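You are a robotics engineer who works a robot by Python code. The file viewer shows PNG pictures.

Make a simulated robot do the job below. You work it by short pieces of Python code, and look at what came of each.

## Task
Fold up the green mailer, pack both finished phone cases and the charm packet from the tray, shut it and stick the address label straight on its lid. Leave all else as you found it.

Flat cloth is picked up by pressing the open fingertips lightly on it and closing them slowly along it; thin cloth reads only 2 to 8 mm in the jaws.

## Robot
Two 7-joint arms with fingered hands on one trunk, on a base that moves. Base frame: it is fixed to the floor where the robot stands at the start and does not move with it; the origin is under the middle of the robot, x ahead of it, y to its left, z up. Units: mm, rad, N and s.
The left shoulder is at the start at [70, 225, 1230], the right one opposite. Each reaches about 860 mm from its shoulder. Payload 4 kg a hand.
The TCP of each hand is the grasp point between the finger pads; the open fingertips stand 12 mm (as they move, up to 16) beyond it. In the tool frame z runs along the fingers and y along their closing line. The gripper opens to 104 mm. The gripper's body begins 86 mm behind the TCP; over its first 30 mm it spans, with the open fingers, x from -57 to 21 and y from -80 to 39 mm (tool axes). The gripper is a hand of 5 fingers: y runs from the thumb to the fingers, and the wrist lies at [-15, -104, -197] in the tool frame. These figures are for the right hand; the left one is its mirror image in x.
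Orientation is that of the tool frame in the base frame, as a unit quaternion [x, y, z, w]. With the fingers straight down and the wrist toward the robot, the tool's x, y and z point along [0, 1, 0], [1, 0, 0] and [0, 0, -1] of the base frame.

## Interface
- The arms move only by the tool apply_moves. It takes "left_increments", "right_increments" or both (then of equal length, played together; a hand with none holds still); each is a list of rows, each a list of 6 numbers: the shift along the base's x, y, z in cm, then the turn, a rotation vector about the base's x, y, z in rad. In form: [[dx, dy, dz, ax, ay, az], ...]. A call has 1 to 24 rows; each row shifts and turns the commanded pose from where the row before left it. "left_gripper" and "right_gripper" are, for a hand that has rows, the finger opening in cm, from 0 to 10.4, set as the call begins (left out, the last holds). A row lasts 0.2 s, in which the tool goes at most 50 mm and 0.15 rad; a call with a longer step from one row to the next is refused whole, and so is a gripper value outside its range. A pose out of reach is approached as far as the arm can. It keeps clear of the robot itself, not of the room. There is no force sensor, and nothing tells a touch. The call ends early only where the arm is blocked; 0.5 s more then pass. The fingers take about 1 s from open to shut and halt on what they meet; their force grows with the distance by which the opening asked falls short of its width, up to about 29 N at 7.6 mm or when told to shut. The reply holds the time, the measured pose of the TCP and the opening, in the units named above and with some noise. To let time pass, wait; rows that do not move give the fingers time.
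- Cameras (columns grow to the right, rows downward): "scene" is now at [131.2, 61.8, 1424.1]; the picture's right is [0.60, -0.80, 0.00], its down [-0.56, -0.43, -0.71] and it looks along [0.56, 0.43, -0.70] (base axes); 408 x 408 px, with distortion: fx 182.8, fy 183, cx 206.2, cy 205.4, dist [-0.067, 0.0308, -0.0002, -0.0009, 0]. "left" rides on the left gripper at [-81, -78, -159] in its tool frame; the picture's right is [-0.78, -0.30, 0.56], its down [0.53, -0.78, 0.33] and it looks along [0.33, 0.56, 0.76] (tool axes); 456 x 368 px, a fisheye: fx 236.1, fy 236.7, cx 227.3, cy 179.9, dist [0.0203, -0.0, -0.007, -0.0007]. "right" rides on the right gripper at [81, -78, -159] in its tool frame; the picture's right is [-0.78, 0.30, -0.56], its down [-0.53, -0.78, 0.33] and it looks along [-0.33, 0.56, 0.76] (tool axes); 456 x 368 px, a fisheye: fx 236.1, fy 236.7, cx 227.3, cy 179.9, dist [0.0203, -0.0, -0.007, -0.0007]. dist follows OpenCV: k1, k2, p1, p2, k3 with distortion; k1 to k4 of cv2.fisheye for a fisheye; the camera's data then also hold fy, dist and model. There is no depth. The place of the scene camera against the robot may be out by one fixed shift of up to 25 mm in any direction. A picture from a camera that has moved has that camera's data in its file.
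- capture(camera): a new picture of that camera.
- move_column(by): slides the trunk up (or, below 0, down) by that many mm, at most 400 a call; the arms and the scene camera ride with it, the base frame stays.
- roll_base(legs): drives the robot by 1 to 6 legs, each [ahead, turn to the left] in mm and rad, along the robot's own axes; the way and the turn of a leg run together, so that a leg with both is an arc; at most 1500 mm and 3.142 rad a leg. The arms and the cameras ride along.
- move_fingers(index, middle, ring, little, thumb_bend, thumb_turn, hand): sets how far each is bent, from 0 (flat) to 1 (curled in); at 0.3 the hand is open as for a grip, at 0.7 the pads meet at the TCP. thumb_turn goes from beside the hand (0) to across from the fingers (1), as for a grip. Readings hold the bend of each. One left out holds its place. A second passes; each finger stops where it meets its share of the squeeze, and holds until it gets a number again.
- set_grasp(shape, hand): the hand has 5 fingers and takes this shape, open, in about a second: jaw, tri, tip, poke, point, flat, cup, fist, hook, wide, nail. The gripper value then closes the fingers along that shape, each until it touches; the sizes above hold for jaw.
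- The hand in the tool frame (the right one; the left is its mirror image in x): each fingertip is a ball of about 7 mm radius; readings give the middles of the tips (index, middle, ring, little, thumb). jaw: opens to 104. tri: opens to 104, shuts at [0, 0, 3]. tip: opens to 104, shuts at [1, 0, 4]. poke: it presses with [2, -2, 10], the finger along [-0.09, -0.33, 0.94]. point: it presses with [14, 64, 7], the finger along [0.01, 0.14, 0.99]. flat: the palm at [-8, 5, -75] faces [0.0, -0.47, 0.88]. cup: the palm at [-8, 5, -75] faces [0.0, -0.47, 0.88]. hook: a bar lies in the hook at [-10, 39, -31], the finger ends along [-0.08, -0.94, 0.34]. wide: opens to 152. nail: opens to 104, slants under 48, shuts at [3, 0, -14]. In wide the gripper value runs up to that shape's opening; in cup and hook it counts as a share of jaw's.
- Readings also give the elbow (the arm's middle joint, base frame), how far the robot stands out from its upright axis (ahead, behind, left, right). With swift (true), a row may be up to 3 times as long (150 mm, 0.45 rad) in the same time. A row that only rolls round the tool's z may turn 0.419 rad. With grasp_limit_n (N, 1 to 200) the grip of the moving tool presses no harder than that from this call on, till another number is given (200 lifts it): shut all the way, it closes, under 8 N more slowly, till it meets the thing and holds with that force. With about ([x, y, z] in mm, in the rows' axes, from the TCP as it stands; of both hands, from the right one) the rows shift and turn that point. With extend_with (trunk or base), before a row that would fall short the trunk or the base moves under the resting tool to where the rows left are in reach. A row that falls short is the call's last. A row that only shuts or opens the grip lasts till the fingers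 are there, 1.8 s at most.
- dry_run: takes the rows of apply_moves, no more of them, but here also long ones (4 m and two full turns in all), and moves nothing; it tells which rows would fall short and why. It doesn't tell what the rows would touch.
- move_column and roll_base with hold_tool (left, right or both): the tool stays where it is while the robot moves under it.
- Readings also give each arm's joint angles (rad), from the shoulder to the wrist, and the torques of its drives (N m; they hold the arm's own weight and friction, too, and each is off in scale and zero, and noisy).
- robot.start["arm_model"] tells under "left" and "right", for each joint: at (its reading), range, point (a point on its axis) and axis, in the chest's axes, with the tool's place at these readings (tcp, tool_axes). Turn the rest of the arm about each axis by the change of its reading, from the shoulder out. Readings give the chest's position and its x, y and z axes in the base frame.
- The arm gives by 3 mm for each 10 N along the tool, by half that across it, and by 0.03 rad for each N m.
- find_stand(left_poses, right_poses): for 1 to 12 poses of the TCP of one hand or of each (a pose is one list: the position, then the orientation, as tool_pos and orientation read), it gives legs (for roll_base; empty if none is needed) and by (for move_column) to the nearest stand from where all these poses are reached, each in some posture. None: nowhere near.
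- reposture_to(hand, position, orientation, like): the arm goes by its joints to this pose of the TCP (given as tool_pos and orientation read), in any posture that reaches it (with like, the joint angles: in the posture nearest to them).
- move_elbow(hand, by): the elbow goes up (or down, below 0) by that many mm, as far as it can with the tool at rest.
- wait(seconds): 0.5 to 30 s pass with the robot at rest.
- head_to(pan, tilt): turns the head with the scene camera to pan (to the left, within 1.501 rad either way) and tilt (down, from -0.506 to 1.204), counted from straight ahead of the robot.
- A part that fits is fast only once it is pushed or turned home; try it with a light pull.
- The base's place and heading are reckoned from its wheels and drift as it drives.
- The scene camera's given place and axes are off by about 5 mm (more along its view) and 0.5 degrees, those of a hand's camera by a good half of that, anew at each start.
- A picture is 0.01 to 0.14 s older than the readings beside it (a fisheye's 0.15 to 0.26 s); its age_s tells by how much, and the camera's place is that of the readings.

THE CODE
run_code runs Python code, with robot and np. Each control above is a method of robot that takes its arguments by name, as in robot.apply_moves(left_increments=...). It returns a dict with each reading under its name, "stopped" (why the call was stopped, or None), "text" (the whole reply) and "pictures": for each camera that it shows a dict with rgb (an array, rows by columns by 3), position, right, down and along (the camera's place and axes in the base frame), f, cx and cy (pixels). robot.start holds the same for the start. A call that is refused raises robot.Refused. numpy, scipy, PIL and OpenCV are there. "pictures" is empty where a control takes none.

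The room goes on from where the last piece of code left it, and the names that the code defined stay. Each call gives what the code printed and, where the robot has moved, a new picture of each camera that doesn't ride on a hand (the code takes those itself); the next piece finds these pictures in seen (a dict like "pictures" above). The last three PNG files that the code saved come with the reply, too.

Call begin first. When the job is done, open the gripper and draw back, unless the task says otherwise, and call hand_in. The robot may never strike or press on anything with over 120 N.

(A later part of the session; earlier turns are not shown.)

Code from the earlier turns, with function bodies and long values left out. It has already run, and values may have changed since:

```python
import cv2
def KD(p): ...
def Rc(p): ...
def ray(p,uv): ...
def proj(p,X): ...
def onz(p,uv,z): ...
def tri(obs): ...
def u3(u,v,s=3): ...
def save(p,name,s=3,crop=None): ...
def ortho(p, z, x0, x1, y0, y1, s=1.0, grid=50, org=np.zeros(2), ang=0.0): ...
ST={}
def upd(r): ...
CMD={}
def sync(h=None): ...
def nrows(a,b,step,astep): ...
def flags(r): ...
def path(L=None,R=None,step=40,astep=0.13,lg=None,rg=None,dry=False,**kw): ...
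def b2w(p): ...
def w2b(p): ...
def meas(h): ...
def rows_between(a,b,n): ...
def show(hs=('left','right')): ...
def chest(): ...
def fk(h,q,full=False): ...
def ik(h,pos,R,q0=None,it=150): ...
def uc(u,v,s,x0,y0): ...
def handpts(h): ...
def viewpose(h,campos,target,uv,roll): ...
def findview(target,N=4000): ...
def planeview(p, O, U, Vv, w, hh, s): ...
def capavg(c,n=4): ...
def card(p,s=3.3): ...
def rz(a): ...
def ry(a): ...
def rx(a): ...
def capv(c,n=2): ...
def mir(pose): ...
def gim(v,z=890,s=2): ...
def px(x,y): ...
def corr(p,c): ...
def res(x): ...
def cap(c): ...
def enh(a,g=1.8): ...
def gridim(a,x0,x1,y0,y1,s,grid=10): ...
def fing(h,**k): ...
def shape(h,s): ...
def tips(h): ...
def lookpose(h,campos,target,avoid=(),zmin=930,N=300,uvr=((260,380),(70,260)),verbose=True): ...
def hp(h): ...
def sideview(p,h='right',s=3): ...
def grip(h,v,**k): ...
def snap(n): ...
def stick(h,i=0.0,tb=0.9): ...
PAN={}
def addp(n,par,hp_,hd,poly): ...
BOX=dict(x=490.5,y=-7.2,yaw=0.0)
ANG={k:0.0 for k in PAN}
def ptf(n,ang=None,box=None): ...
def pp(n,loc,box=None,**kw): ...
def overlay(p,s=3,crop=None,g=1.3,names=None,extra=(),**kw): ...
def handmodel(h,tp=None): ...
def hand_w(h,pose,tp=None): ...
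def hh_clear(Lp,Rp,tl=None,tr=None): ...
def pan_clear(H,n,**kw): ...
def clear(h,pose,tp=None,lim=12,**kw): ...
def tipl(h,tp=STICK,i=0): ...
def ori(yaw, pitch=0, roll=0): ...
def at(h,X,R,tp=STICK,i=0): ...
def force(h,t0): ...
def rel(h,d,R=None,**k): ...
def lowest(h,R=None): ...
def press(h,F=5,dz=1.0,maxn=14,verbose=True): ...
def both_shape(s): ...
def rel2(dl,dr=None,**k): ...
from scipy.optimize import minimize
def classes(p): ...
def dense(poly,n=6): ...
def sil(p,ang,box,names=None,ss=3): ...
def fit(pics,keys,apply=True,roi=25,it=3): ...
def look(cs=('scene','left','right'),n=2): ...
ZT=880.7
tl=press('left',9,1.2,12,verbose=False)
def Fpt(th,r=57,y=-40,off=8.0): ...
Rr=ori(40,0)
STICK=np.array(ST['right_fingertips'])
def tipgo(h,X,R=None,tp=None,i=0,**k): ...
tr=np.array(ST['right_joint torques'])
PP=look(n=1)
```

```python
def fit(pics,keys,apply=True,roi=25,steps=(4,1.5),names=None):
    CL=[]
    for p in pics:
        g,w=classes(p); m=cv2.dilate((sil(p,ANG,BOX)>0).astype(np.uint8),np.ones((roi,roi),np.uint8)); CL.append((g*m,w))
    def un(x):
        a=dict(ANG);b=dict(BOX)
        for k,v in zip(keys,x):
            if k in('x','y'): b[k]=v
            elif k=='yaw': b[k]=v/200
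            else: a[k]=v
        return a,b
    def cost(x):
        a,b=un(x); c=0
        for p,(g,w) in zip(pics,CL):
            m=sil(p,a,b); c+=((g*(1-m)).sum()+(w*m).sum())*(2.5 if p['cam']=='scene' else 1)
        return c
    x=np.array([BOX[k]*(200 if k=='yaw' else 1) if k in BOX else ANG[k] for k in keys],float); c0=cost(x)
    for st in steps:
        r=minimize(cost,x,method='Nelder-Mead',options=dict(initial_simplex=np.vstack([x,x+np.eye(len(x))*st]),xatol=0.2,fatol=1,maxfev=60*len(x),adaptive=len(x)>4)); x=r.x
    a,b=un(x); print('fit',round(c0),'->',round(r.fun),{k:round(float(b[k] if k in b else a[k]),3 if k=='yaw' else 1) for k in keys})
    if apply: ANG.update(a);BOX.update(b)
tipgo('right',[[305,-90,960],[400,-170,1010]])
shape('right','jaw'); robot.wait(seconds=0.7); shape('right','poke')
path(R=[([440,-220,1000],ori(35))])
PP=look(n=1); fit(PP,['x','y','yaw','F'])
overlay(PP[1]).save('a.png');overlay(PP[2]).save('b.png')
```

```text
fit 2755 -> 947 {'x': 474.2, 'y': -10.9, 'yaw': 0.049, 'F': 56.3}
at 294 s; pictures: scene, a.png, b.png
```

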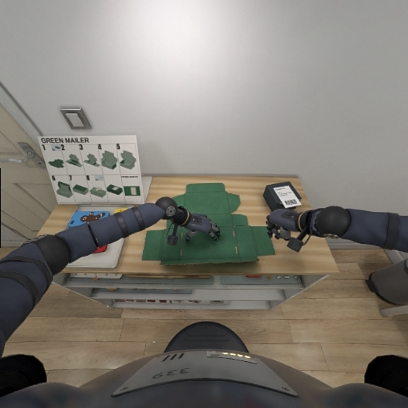

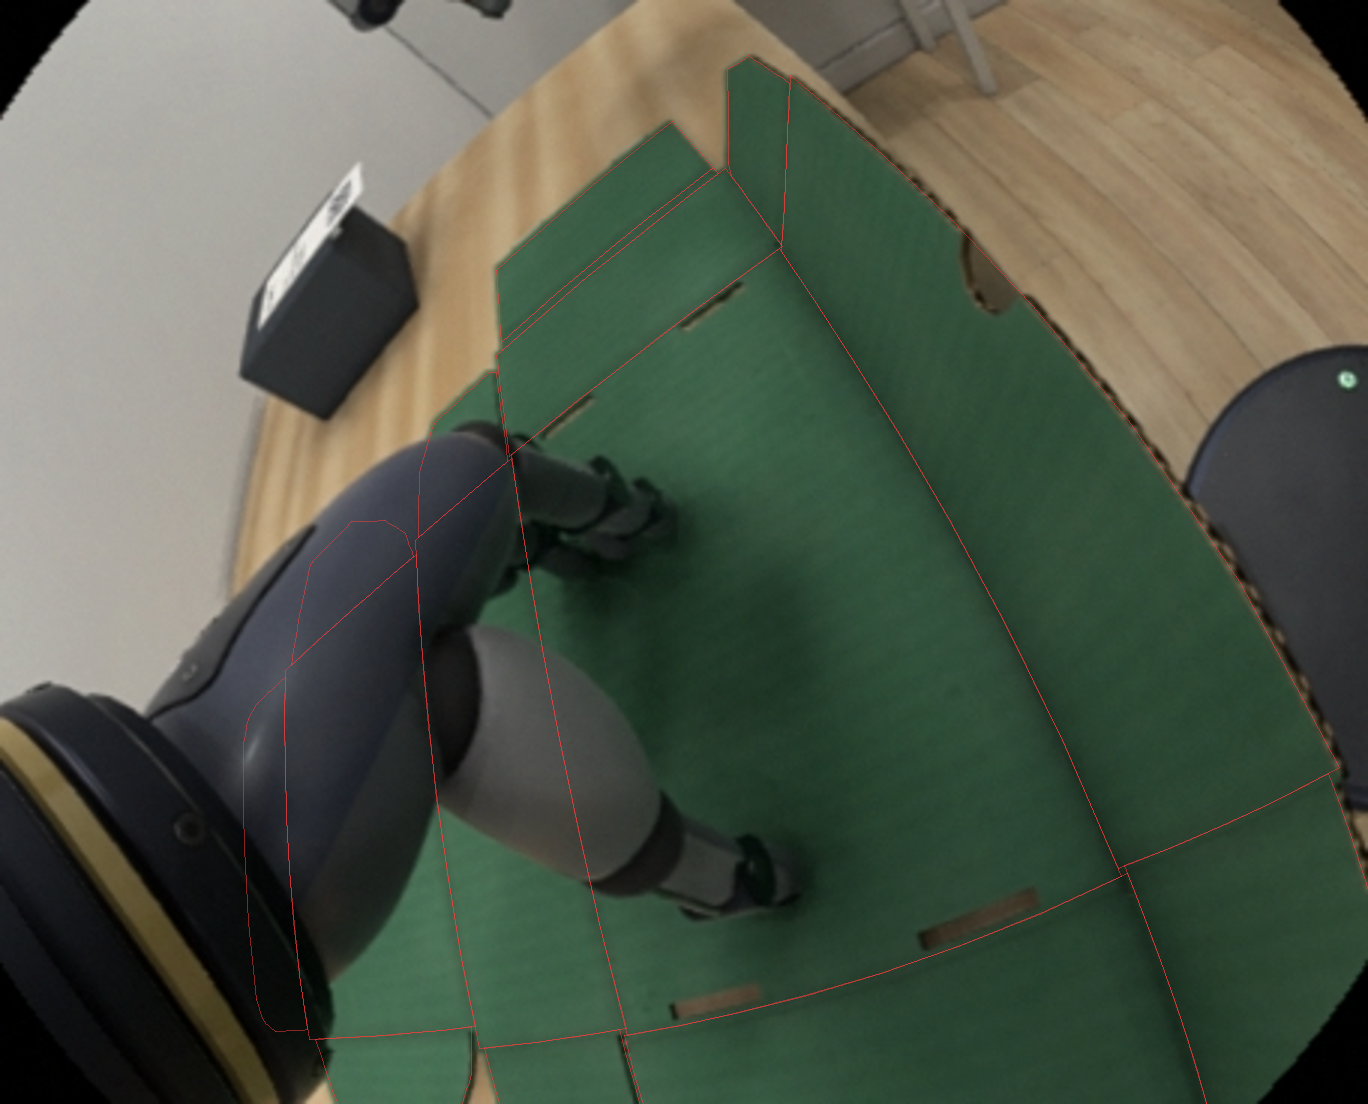

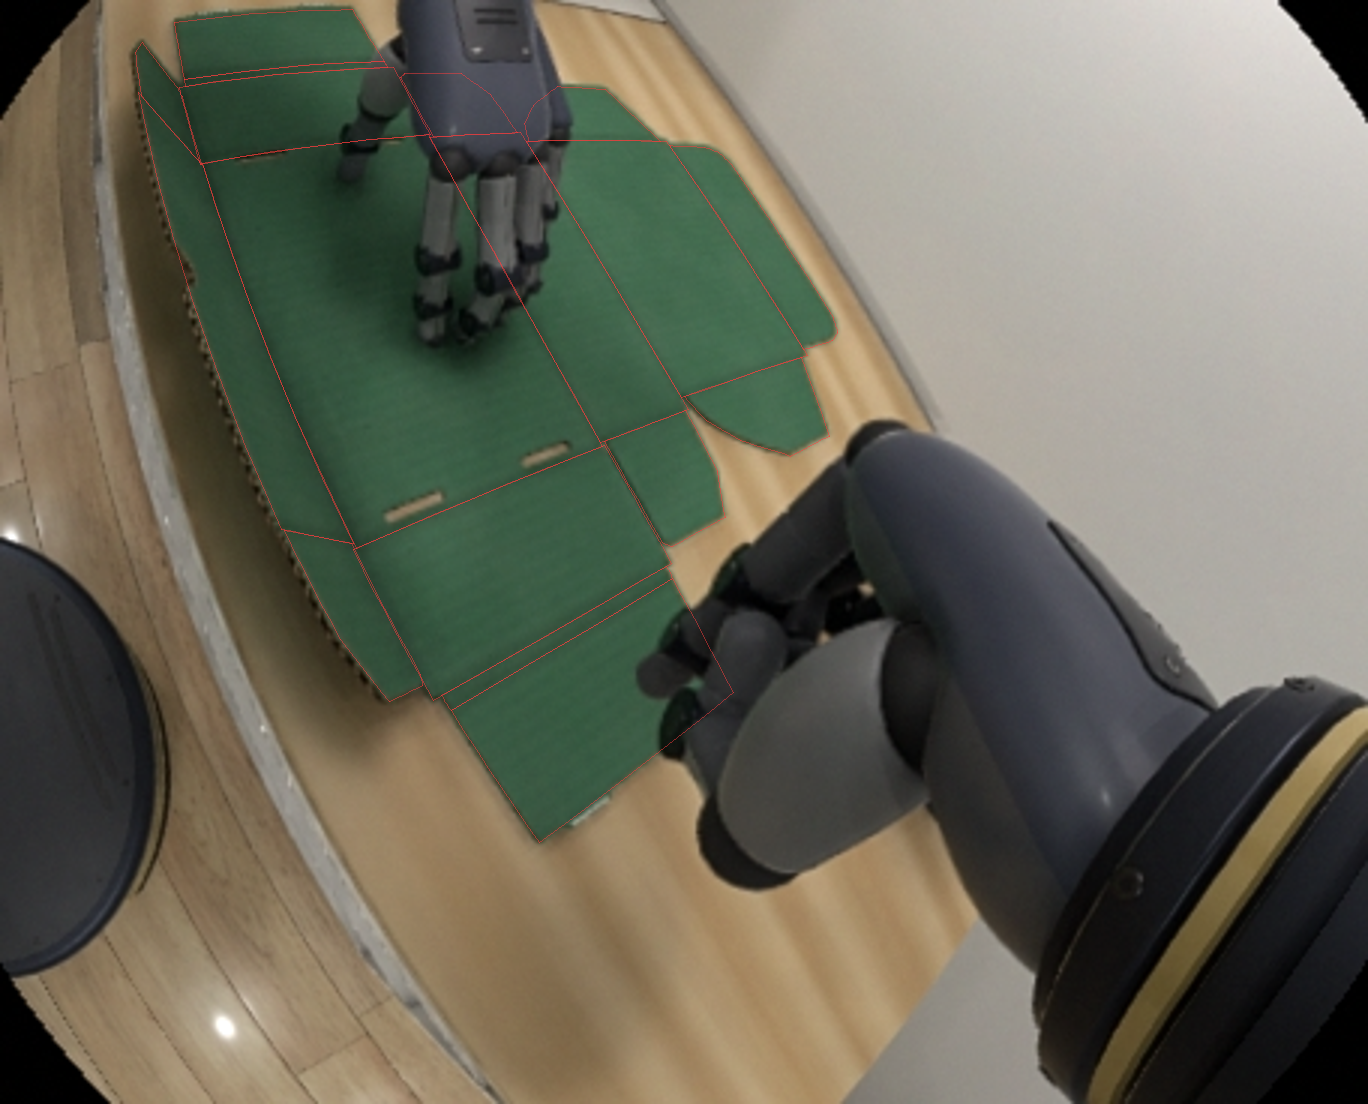

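```python
rel('left',[0,0,-2.5]); print(force('left',tl),ST['left_fingertips'])
POKE=np.array(ST['right_fingertips']); print(POKE[0])
def Fpt(th,r=55,y=-25,off=8.0): return pp('F',[-69-r,y,-off],F=th)
Rr=ori(25,-60)
for th in(45,60,90,110,120):
    ps=at('right',Fpt(th),Rr,POKE); q,e,ea,pts=ik('right',*ps); print(th,Fpt(th).round(),clear('right',ps,F=max(th,56)),round(hh_clear(CMD['left'],ps)),q,round(e,1),pts[5].round())
```

```text
[ 0.872 -0.989 13.104] [[-5.9, 56.6, 2.3], [11.4, 58.8, 3.2], [27.9, 59.4, 0.1], [43.1, 56.5, -19.1], [-1.9, -54.6, 2.1]]
[2.9 1.8 3.2]
45 [362. -41. 915.] {'F': (10.0, 8)} 102 [ 0.155  0.639 -1.491  1.674 -1.784 -1.114  2.227] 0.0 [ 164. -153.  923.]
60 [372. -41. 925.] {'F': (-0.0, 9)} 92 [ 0.168  0.65  -1.474  1.708 -1.76  -1.086  2.206] 0.0 [ 174. -153.  934.]
90 [399. -40. 937.] {'F': (0.0, 9)} 65 [ 0.203  0.65  -1.435  1.723 -1.719 -1.028  2.196] 0.0 [ 201. -152.  945.]
110 [418. -39. 936.] {'F': (0.0, 9)} 45 [ 0.227  0.634 -1.41   1.693 -1.707 -0.994  2.215] 0.0 [ 220. -151.  944.]
120 [427. -38. 933.] {'F': (0.0, 9)} 36 [ 0.238  0.622 -1.4    1.667 -1.708 -0.98   2.233] 0.0 [ 229. -150.  942.]
at 297 s; pictures: scene
```

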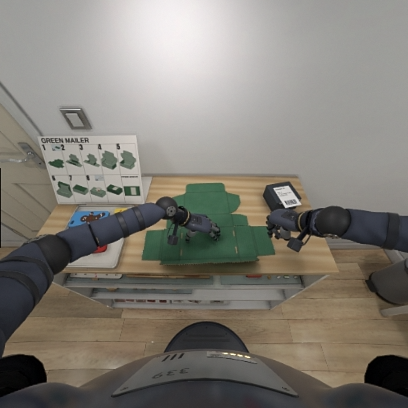

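```python
rel('left',[0,0,-2]); print(force('left',tl),ST['left_fingertips'])
Rr=ori(25,-52)
tipgo('right',[[400,-120,1000],[345,-50,965]],Rr,POKE); tipgo('right',[348,-42,915],None,POKE,step=15)
tr=np.array(ST['right_joint torques'])
for th in(55,65,75,85,95,102,108):
    tipgo('right',Fpt(th),None,POKE,step=8); print(th,(tips('right')[0]-Fpt(th)).round(1),ST['right_fingertips'][0],force('right',tr).round(1),force('left',tl).round(1))
PP=look(n=1); ANG['F']=108; fit(PP[:2],['x','y','yaw','F'])
overlay(PP[1]).save('a.png')
for th in(95,80,65):
    tipgo('right',Fpt(th),None,POKE,step=8)
PP=look(n=1); ANG['F']=88; fit(PP[:2],['x','y','yaw','F'])
overlay(PP[1]).save('b.png'); overlay(PP[0],6,(120,160,300,290)).save('c.png')
```

```text
[ 0.373 -0.164 16.789] [[-5.9, 56.6, 2.3], [11.2, 59.2, 3.8], [27.9, 59.4, 0.1], [43.1, 56.5, -19.1], [-1.7, -56.3, 1.6]]
55 [-1.6 -1.3  1.7] [2.9, 1.8, 3.2] [-2.2 -1.1  0.1] [-0.7 -0.1 18. ]
65 [-5.1 -1.9 -0.8] [2.9, -1.9, 2.3] [-2.  -0.3 -0.9] [-0.3  0.3 17.9]
75 [-4.4 -1.8 -0.1] [2.3, -0.7, 3.1] [-4.4 -2.  -1. ] [ 0.   0.8 17.9]
85 [-1.9 -2.8  0.4] [1.4, 0.1, 3.2] [-5.8 -1.8 -1.9] [-0.2  0.8 17.8]
95 [-4.8 -3.4 -0.3] [1.4, 0.1, 3.2] [-8.9 -3.4 -0.2] [ 0.5 -0.2 17.5]
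102 [-2.9 -3.1  0.7] [1.4, 0.1, 3.2] [-9.4 -3.4  0.3] [ 0.8 -0.2 16.9]
108 [-2.7 -1.8  3.3] [2.3, 1.2, 2.9] [-9.1 -3.8  0.7] [ 0.8 -0.3 17.1]
fit 1519 -> 1312 {'x': 473.2, 'y': -9.8, 'yaw': 0.05, 'F': 110.7}
fit 6496 -> 553 {'x': 473.7, 'y': -10.7, 'yaw': 0.05, 'F': 77.6}
at 322 s; pictures: scene, a.png, b.png, c.png
```

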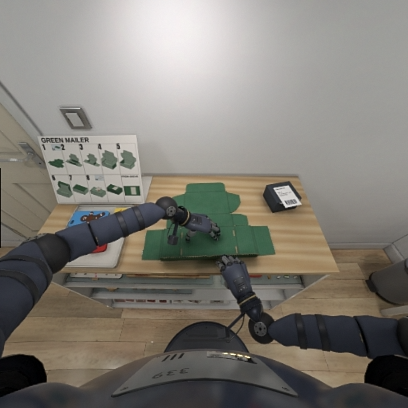

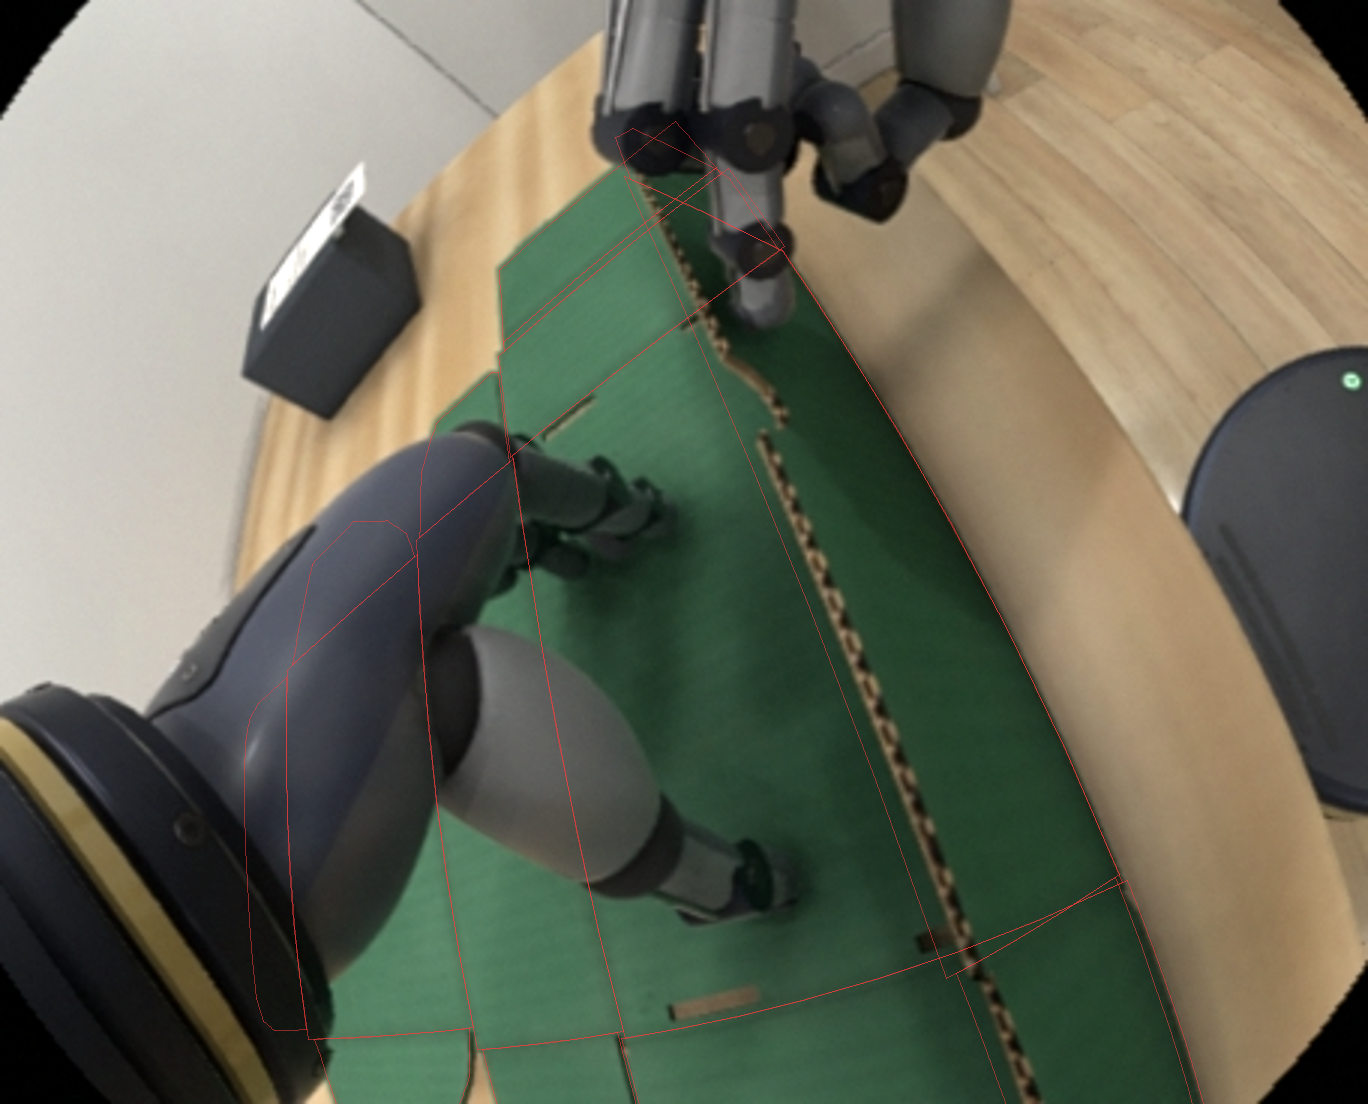

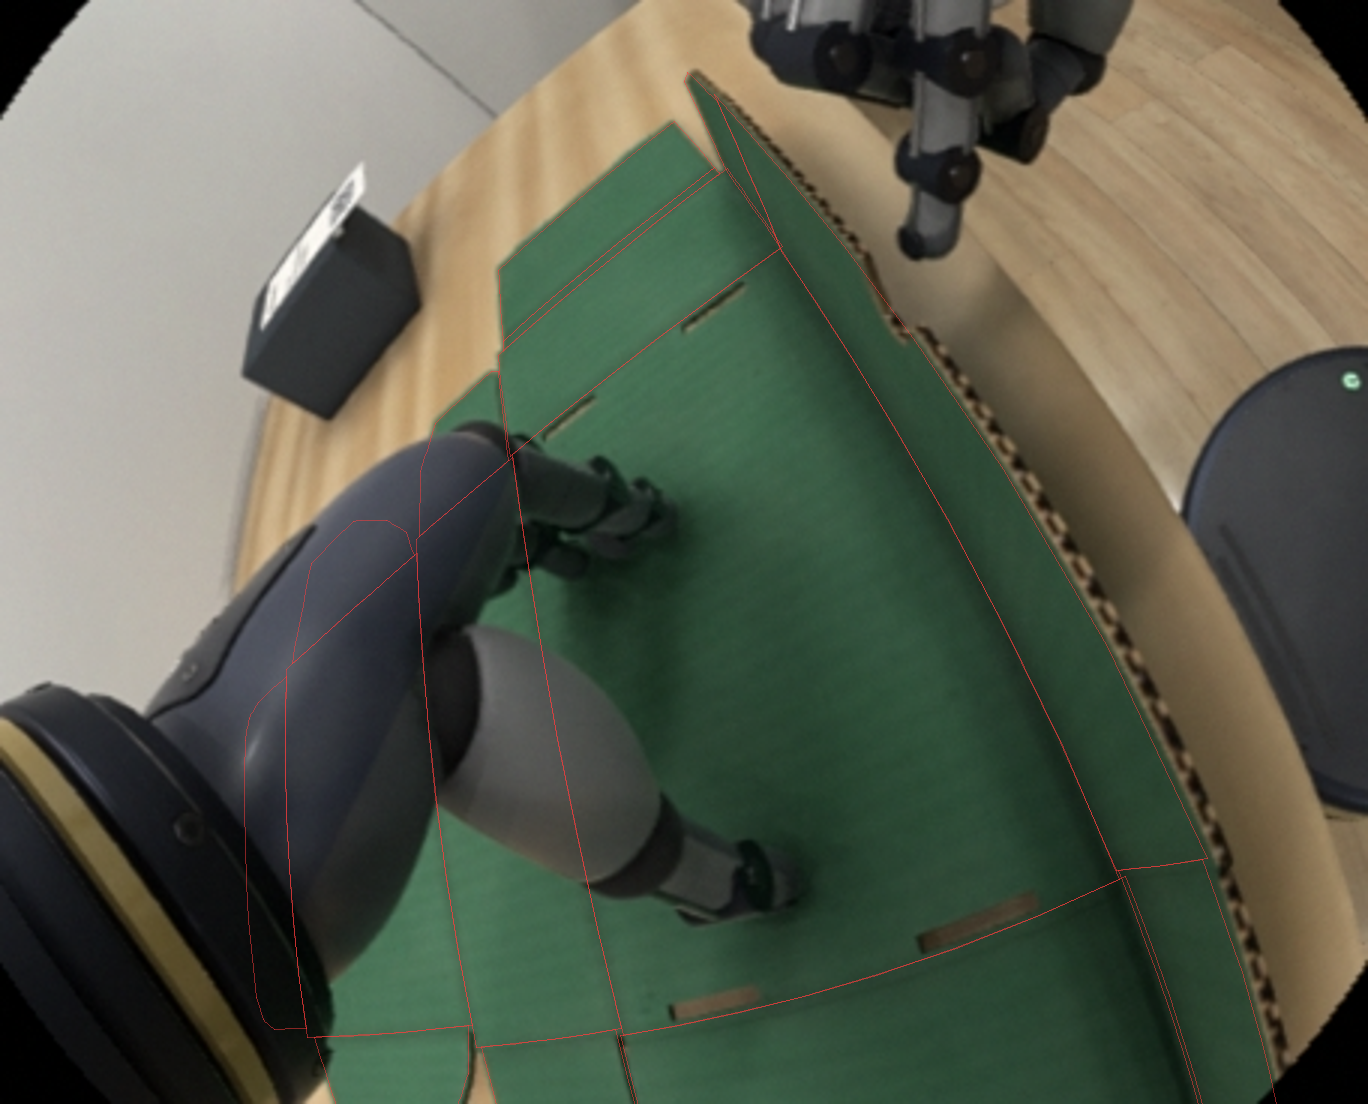

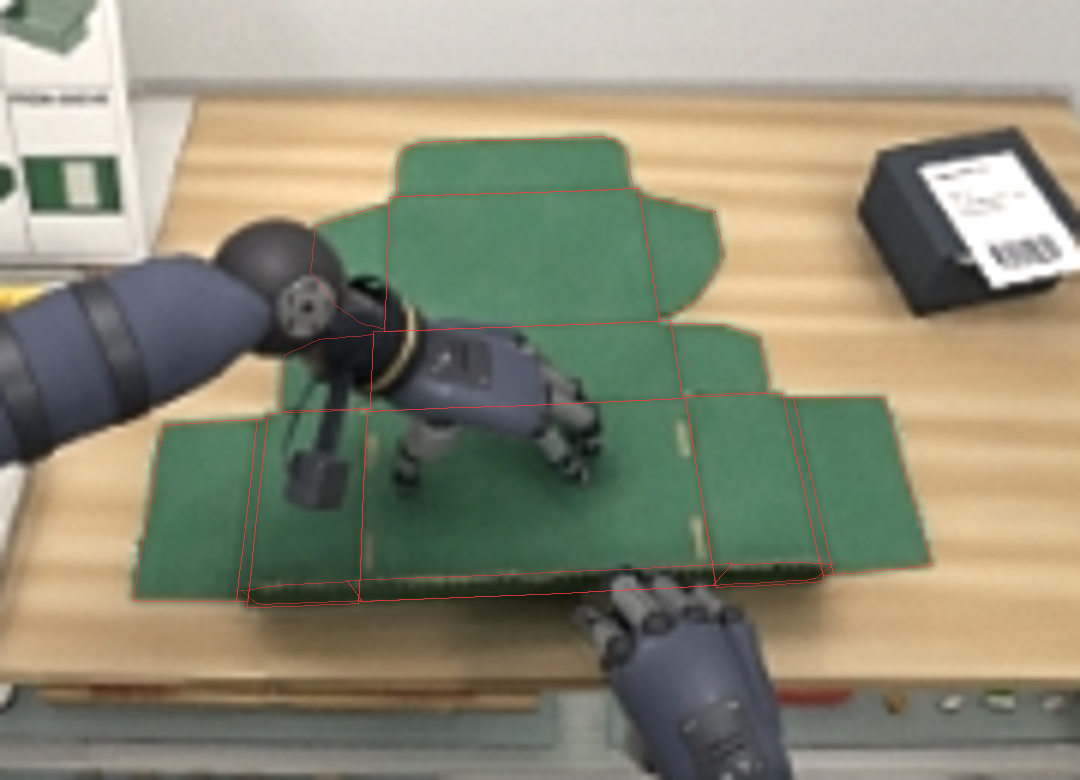

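```python
BOX.update(x=474.0,y=-10.8,yaw=0.05)
for th in(80,95,108,116,124):
    tipgo('right',Fpt(th,54),None,POKE,step=8); print(th,(tips('right')[0]-Fpt(th,54)).round(1),force('right',tr).round(1),force('left',tl).round(1))
p=look(['left'],1)[0]; overlay(p,F=122).save('a.png')
for th in(110,95,80,65):
    tipgo('right',Fpt(th),None,POKE,step=8)
PP=look(n=1); ANG['F']=88
overlay(PP[1]).save('b.png')
```

```text
80 [-1.8 -3.6 -0.5] [-4.9 -2.6  0.6] [ 0.   0.4 18.1]
95 [-5.9 -0.4  0. ] [-7.2 -3.3  1.1] [ 0.   1.1 17.7]
108 [-3.  -2.5  2.9] [-7.2 -2.5  0.1] [ 0.4  0.8 17.9]
116 [-1.9 -2.6  2.7] [-10.2  -2.9   1.4] [ 1.1 -0.7 17.7]
124 [-3.6 -2.2  2.3] [-11.1  -4.1   2.1] [ 0.7  0.1 17.7]
at 338 s; pictures: scene, a.png, b.png
```

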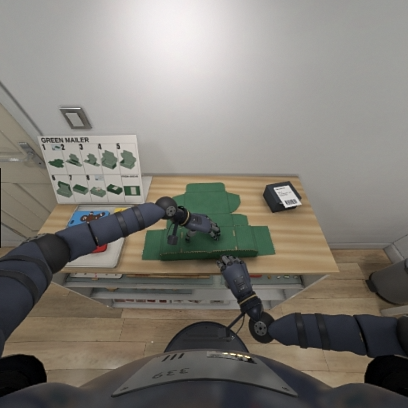

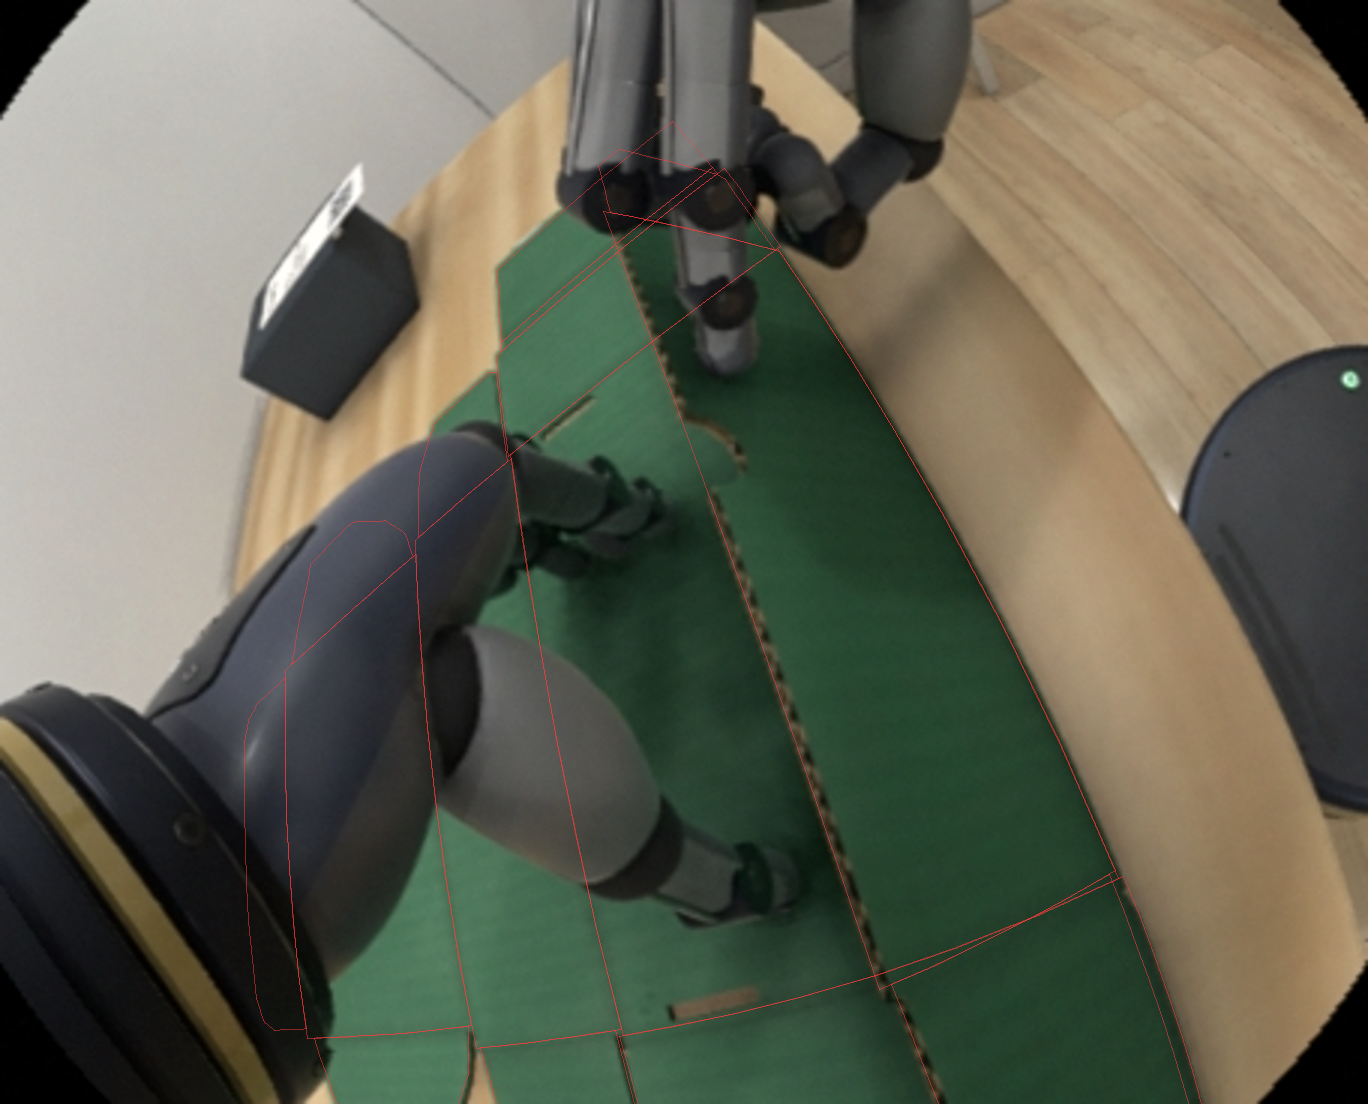

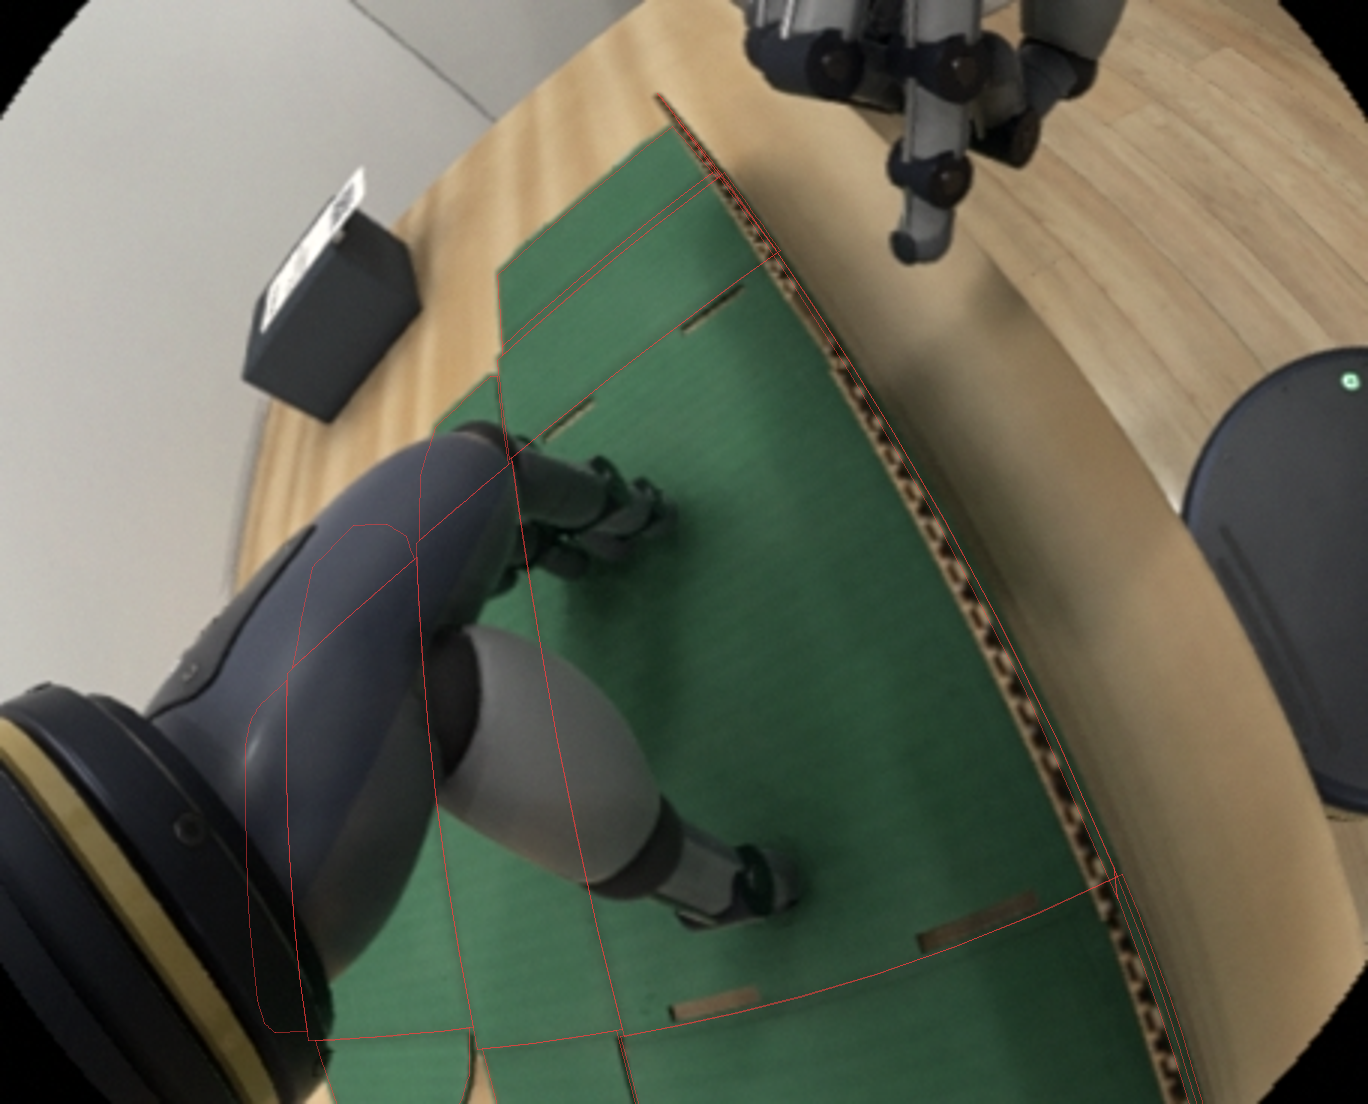

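```python
ANG['F']=89.5
tipgo('right',[[345,-50,975],[420,-200,1020]],None,POKE); path(R=[([480,-260,1010],ori(50))])
stick('right',0,1.0); STICK=np.array(ST['right_fingertips']); print(STICK)
rel('left',[0,0,20],step=10); rel('left',[0,0,90])
Rl=rz(BOX['yaw'])*ori(0,0)
G=pp('F',[-69-40,-10,0])
print(G, clear('left',(G,Rl)))
path(L=[(G+[0,0,70],Rl)],lg=5.0); path(L=[(G,Rl)],step=15); show(['left'])
p=look(['right'],1)[0]; overlay(p).save('a.png')
```

```text
[[ 12.6  95.7 -25.2]
 [ -8.5  -7.3 -56.3]
 [-23.8  -9.1 -63. ]
 [-34.9 -12.1 -65.1]
 [ 10.6  36.1 -34.5]]
[405.237 -24.254 921.698] {}
left pos [406.5 -23.9 920.9] err [ 1.3  0.4 -0.8] rerr [ 0.004  0.001 -0.   ] open 49.8 q [0.515, 0.258, -1.318, 1.878, -0.07, -1.627, 1.361] elb [ 235.  286. 1080.]
at 360 s; pictures: scene, a.png
```

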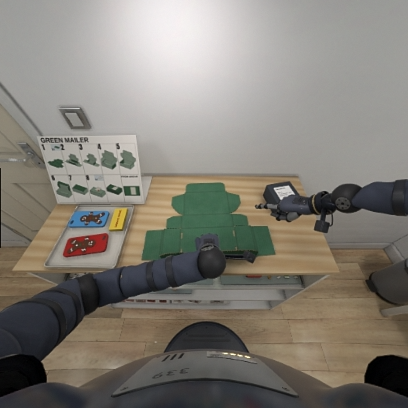

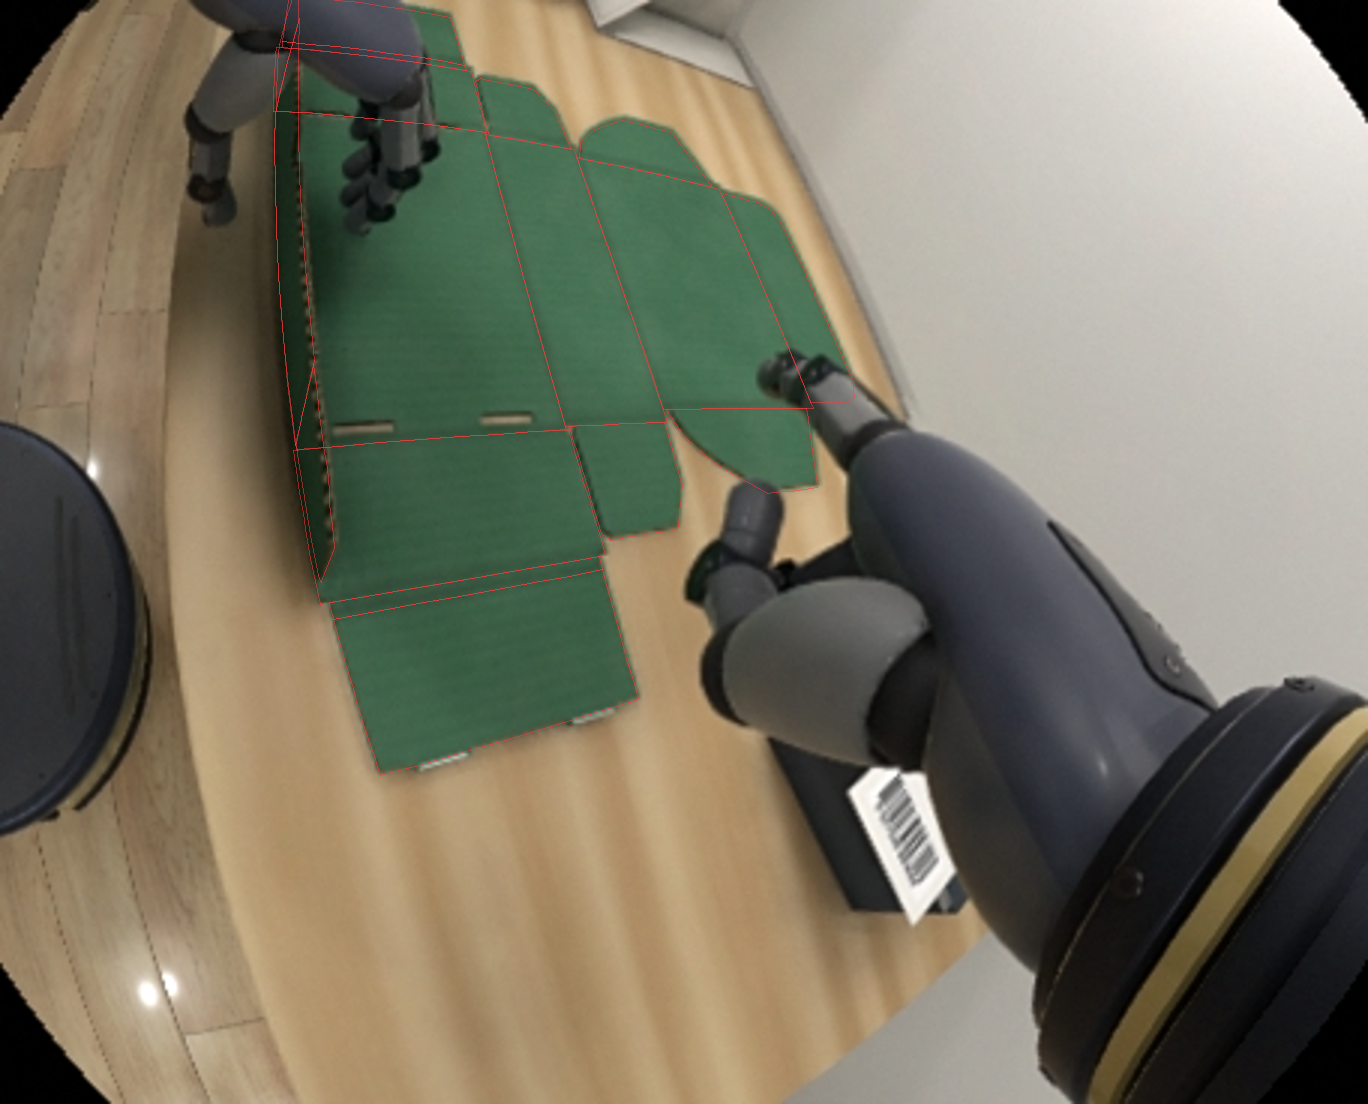

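```python
grip('left',0); upd(robot.wait(seconds=0.5)); print(ST['left_opening'],ST['left_fingertips'])
path(L=[(CMD['left'][0]+[-5,0,25],ori(1.5,-3))],step=8)
path(L=[(CMD['left'][0]+[-5,0,30],ori(0,-8))],step=8)
print(ST['left_opening'],ST['left_fingertips'])
path(R=[([520,-300,960],ori(60,-10))])
PP=look(n=1); save(PP[2],'a.png'); save(PP[1],'b.png',2); save(PP[0],'c.png',5,(100,150,320,300))
```

```text
0.0 [[-6.7, 6.1, 3.3], [13.6, 3.8, 4.0], [26.9, 2.2, 0.2], [42.1, 1.1, -12.8], [-1.3, -6.7, 2.9]]
0.0 [[-6.7, 7.1, 3.5], [9.4, 3.3, 3.9], [27.8, 1.5, -0.2], [42.1, 1.1, -12.8], [-2.1, -6.0, 2.8]]
at 368 s; pictures: scene, a.png, b.png, c.png
```

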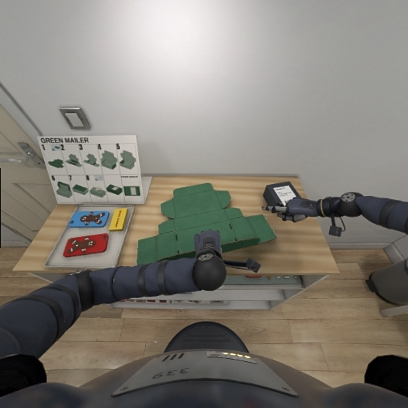

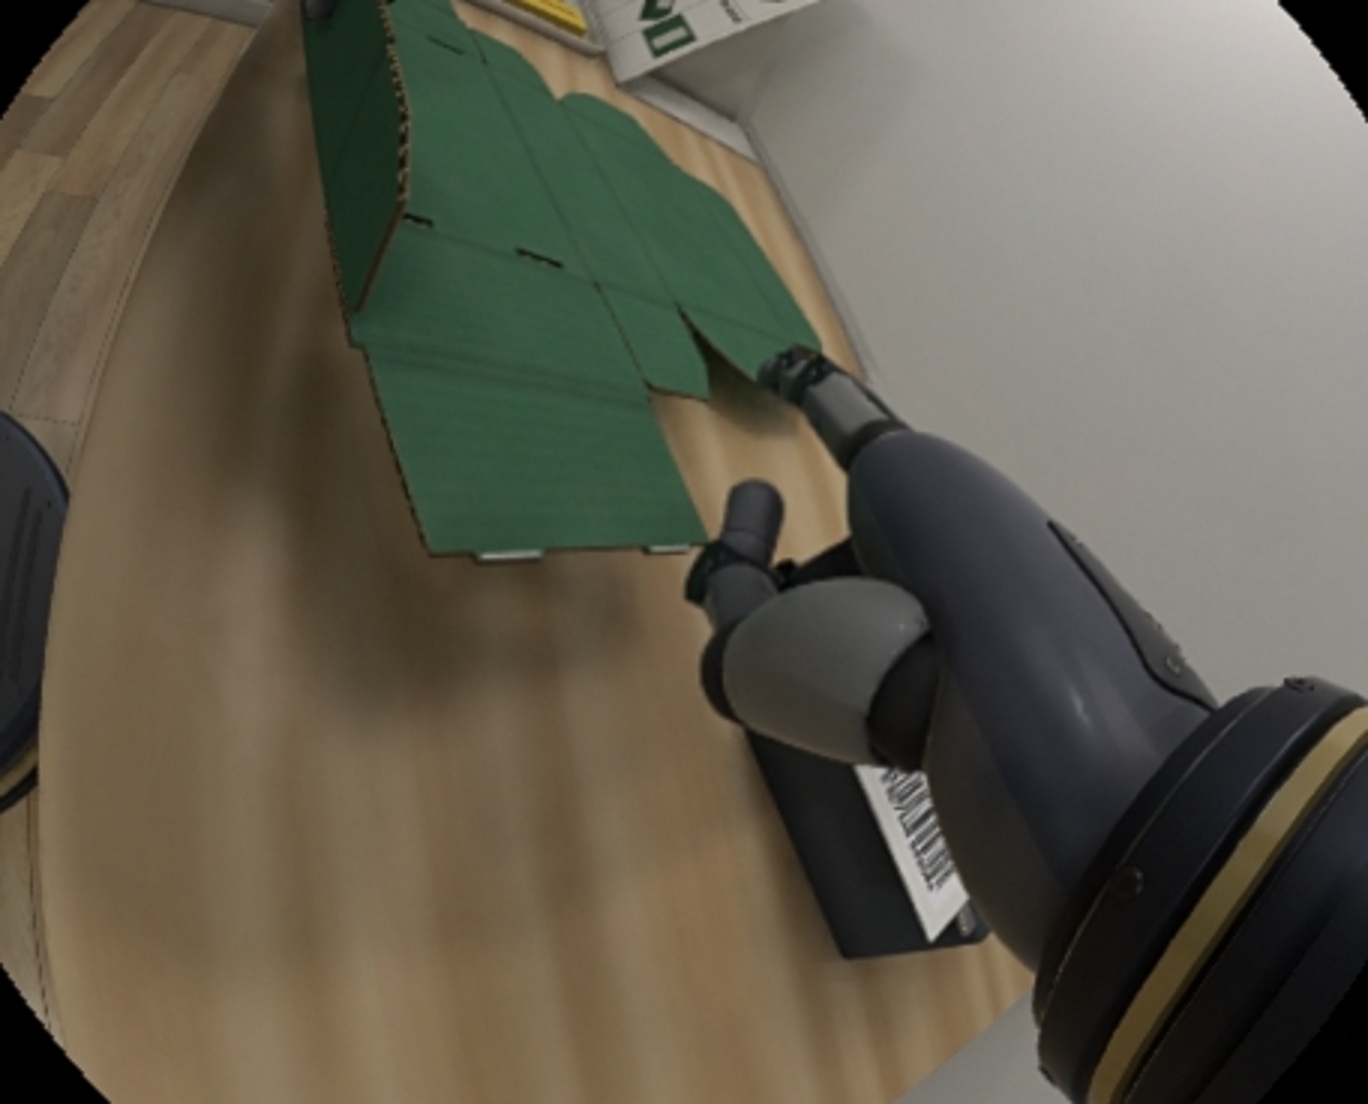

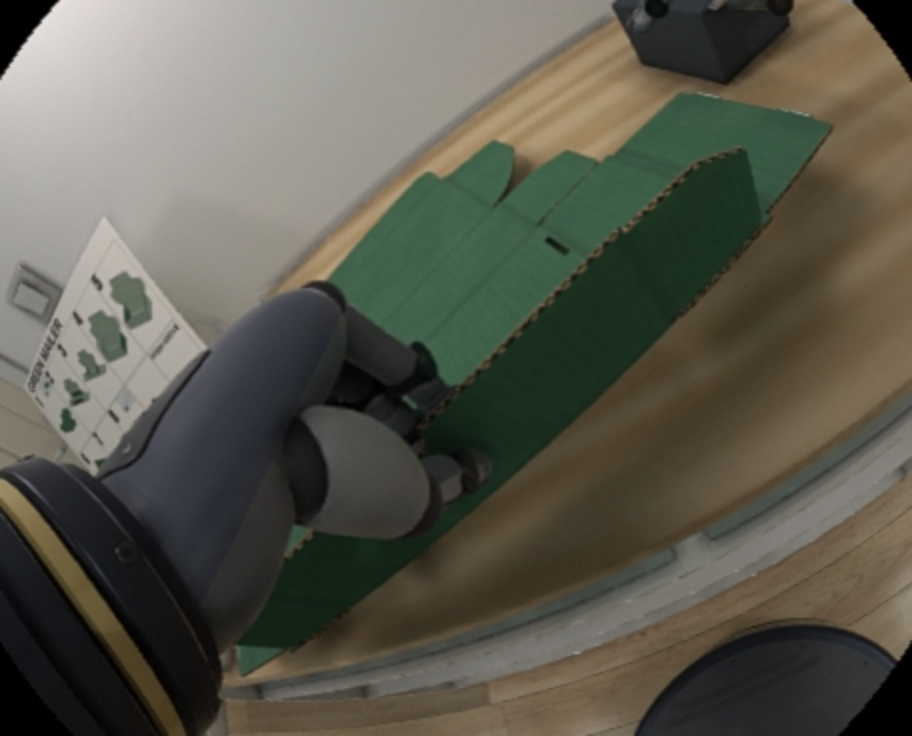

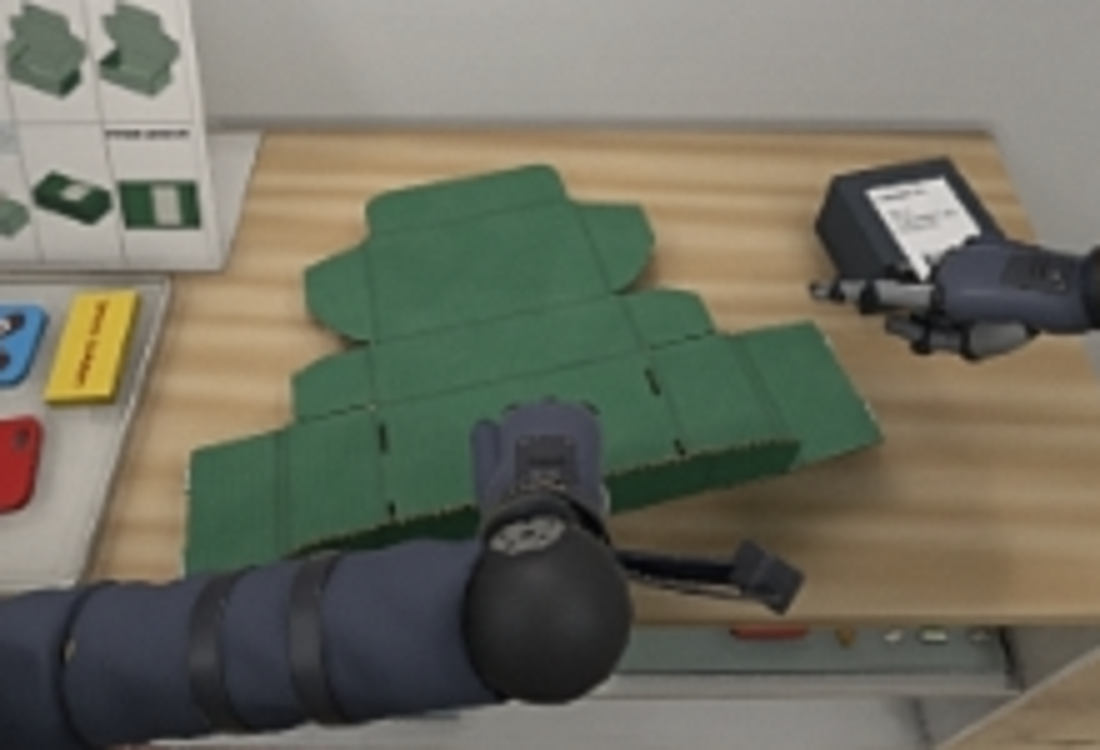

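```python
BOX.update(z=0.0,pitch=0.0,roll=0.0)
def ptf(n,ang=None,box=None):
    ang=ang or ANG; box=box or BOX
    if PAN[n]['par'] is None:
        return (rz(box['yaw'])*ry(np.radians(box.get('pitch',0)))*rx(np.radians(box.get('roll',0)))).as_matrix(),np.array([box['x'],box['y'],ZT+1.3+box.get('z',0)])
    R,t=ptf(PAN[n]['par'],ang,box); a=PAN[n]['a']; th=np.radians(ang[n]); K=np.array([[0,0,a[1]],[0,0,-a[0]],[-a[1],a[0],0]])
    Ri=np.eye(3)+np.sin(th)*K+(1-np.cos(th))*K@K; p=PAN[n]['p']
    return R@Ri,R@(p-Ri@p)+t
def fit(pics,keys,apply=True,roi=25,steps=(4,1.5)):
    CL=[]
    for p in pics:
        g,w=classes(p); m=cv2.dilate((sil(p,ANG,BOX)>0).astype(np.uint8),np.ones((roi,roi),np.uint8)); CL.append((g*m,w))
    def un(x):
        a=dict(ANG);b=dict(BOX)
        for k,v in zip(keys,x):
            if k=='yaw': b[k]=v/200
            elif k in BOX: b[k]=v
            else: a[k]=v
        return a,b
    def cost(x):
        a,b=un(x); c=0
        for p,(g,w) in zip(pics,CL):
            m=sil(p,a,b); c+=((g*(1-m)).sum()+(w*m).sum())*(2.5 if p['cam']=='scene' else 1)
        return c
    x=np.array([BOX[k]*(200 if k=='yaw' else 1) if k in BOX else ANG[k] for k in keys],float); c0=cost(x)
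    for st in steps:
        r=minimize(cost,x,method='Nelder-Mead',options=dict(initial_simplex=np.vstack([x,x+np.eye(len(x))*st]),xatol=0.2,fatol=1,maxfev=70*len(x),adaptive=len(x)>4)); x=r.x
    a,b=un(x); print('fit',round(c0),'->',round(r.fun),{k:round(float(b[k] if k in b else a[k]),3 if k=='yaw' else 1) for k in keys})
    if apply: ANG.update(a);BOX.update(b)
path(R=[([500,-330,980],ori(60,-5))])
path(L=[(CMD['left'][0]+[-15,0,10],rz(-0.17)*CMD['left'][1])],step=8,astep=0.03)
PP=look(n=1)
BOX.update(x=455,y=-12,yaw=0.03,z=50,pitch=8,roll=-8)
fit(PP,['x','y','yaw','z','pitch','roll','F'],roi=60,steps=(8,4,2))
overlay(PP[2]).save('a.png'); overlay(PP[1],2).save('b.png'); overlay(PP[0],5,(100,150,320,300)).save('c.png')
```

```text
fit 10194 -> 832 {'x': 448.1, 'y': -9.0, 'yaw': 0.076, 'z': 53.8, 'pitch': 8.9, 'roll': -1.4, 'F': 84.1}
at 371 s; pictures: scene, a.png, b.png, c.png
```

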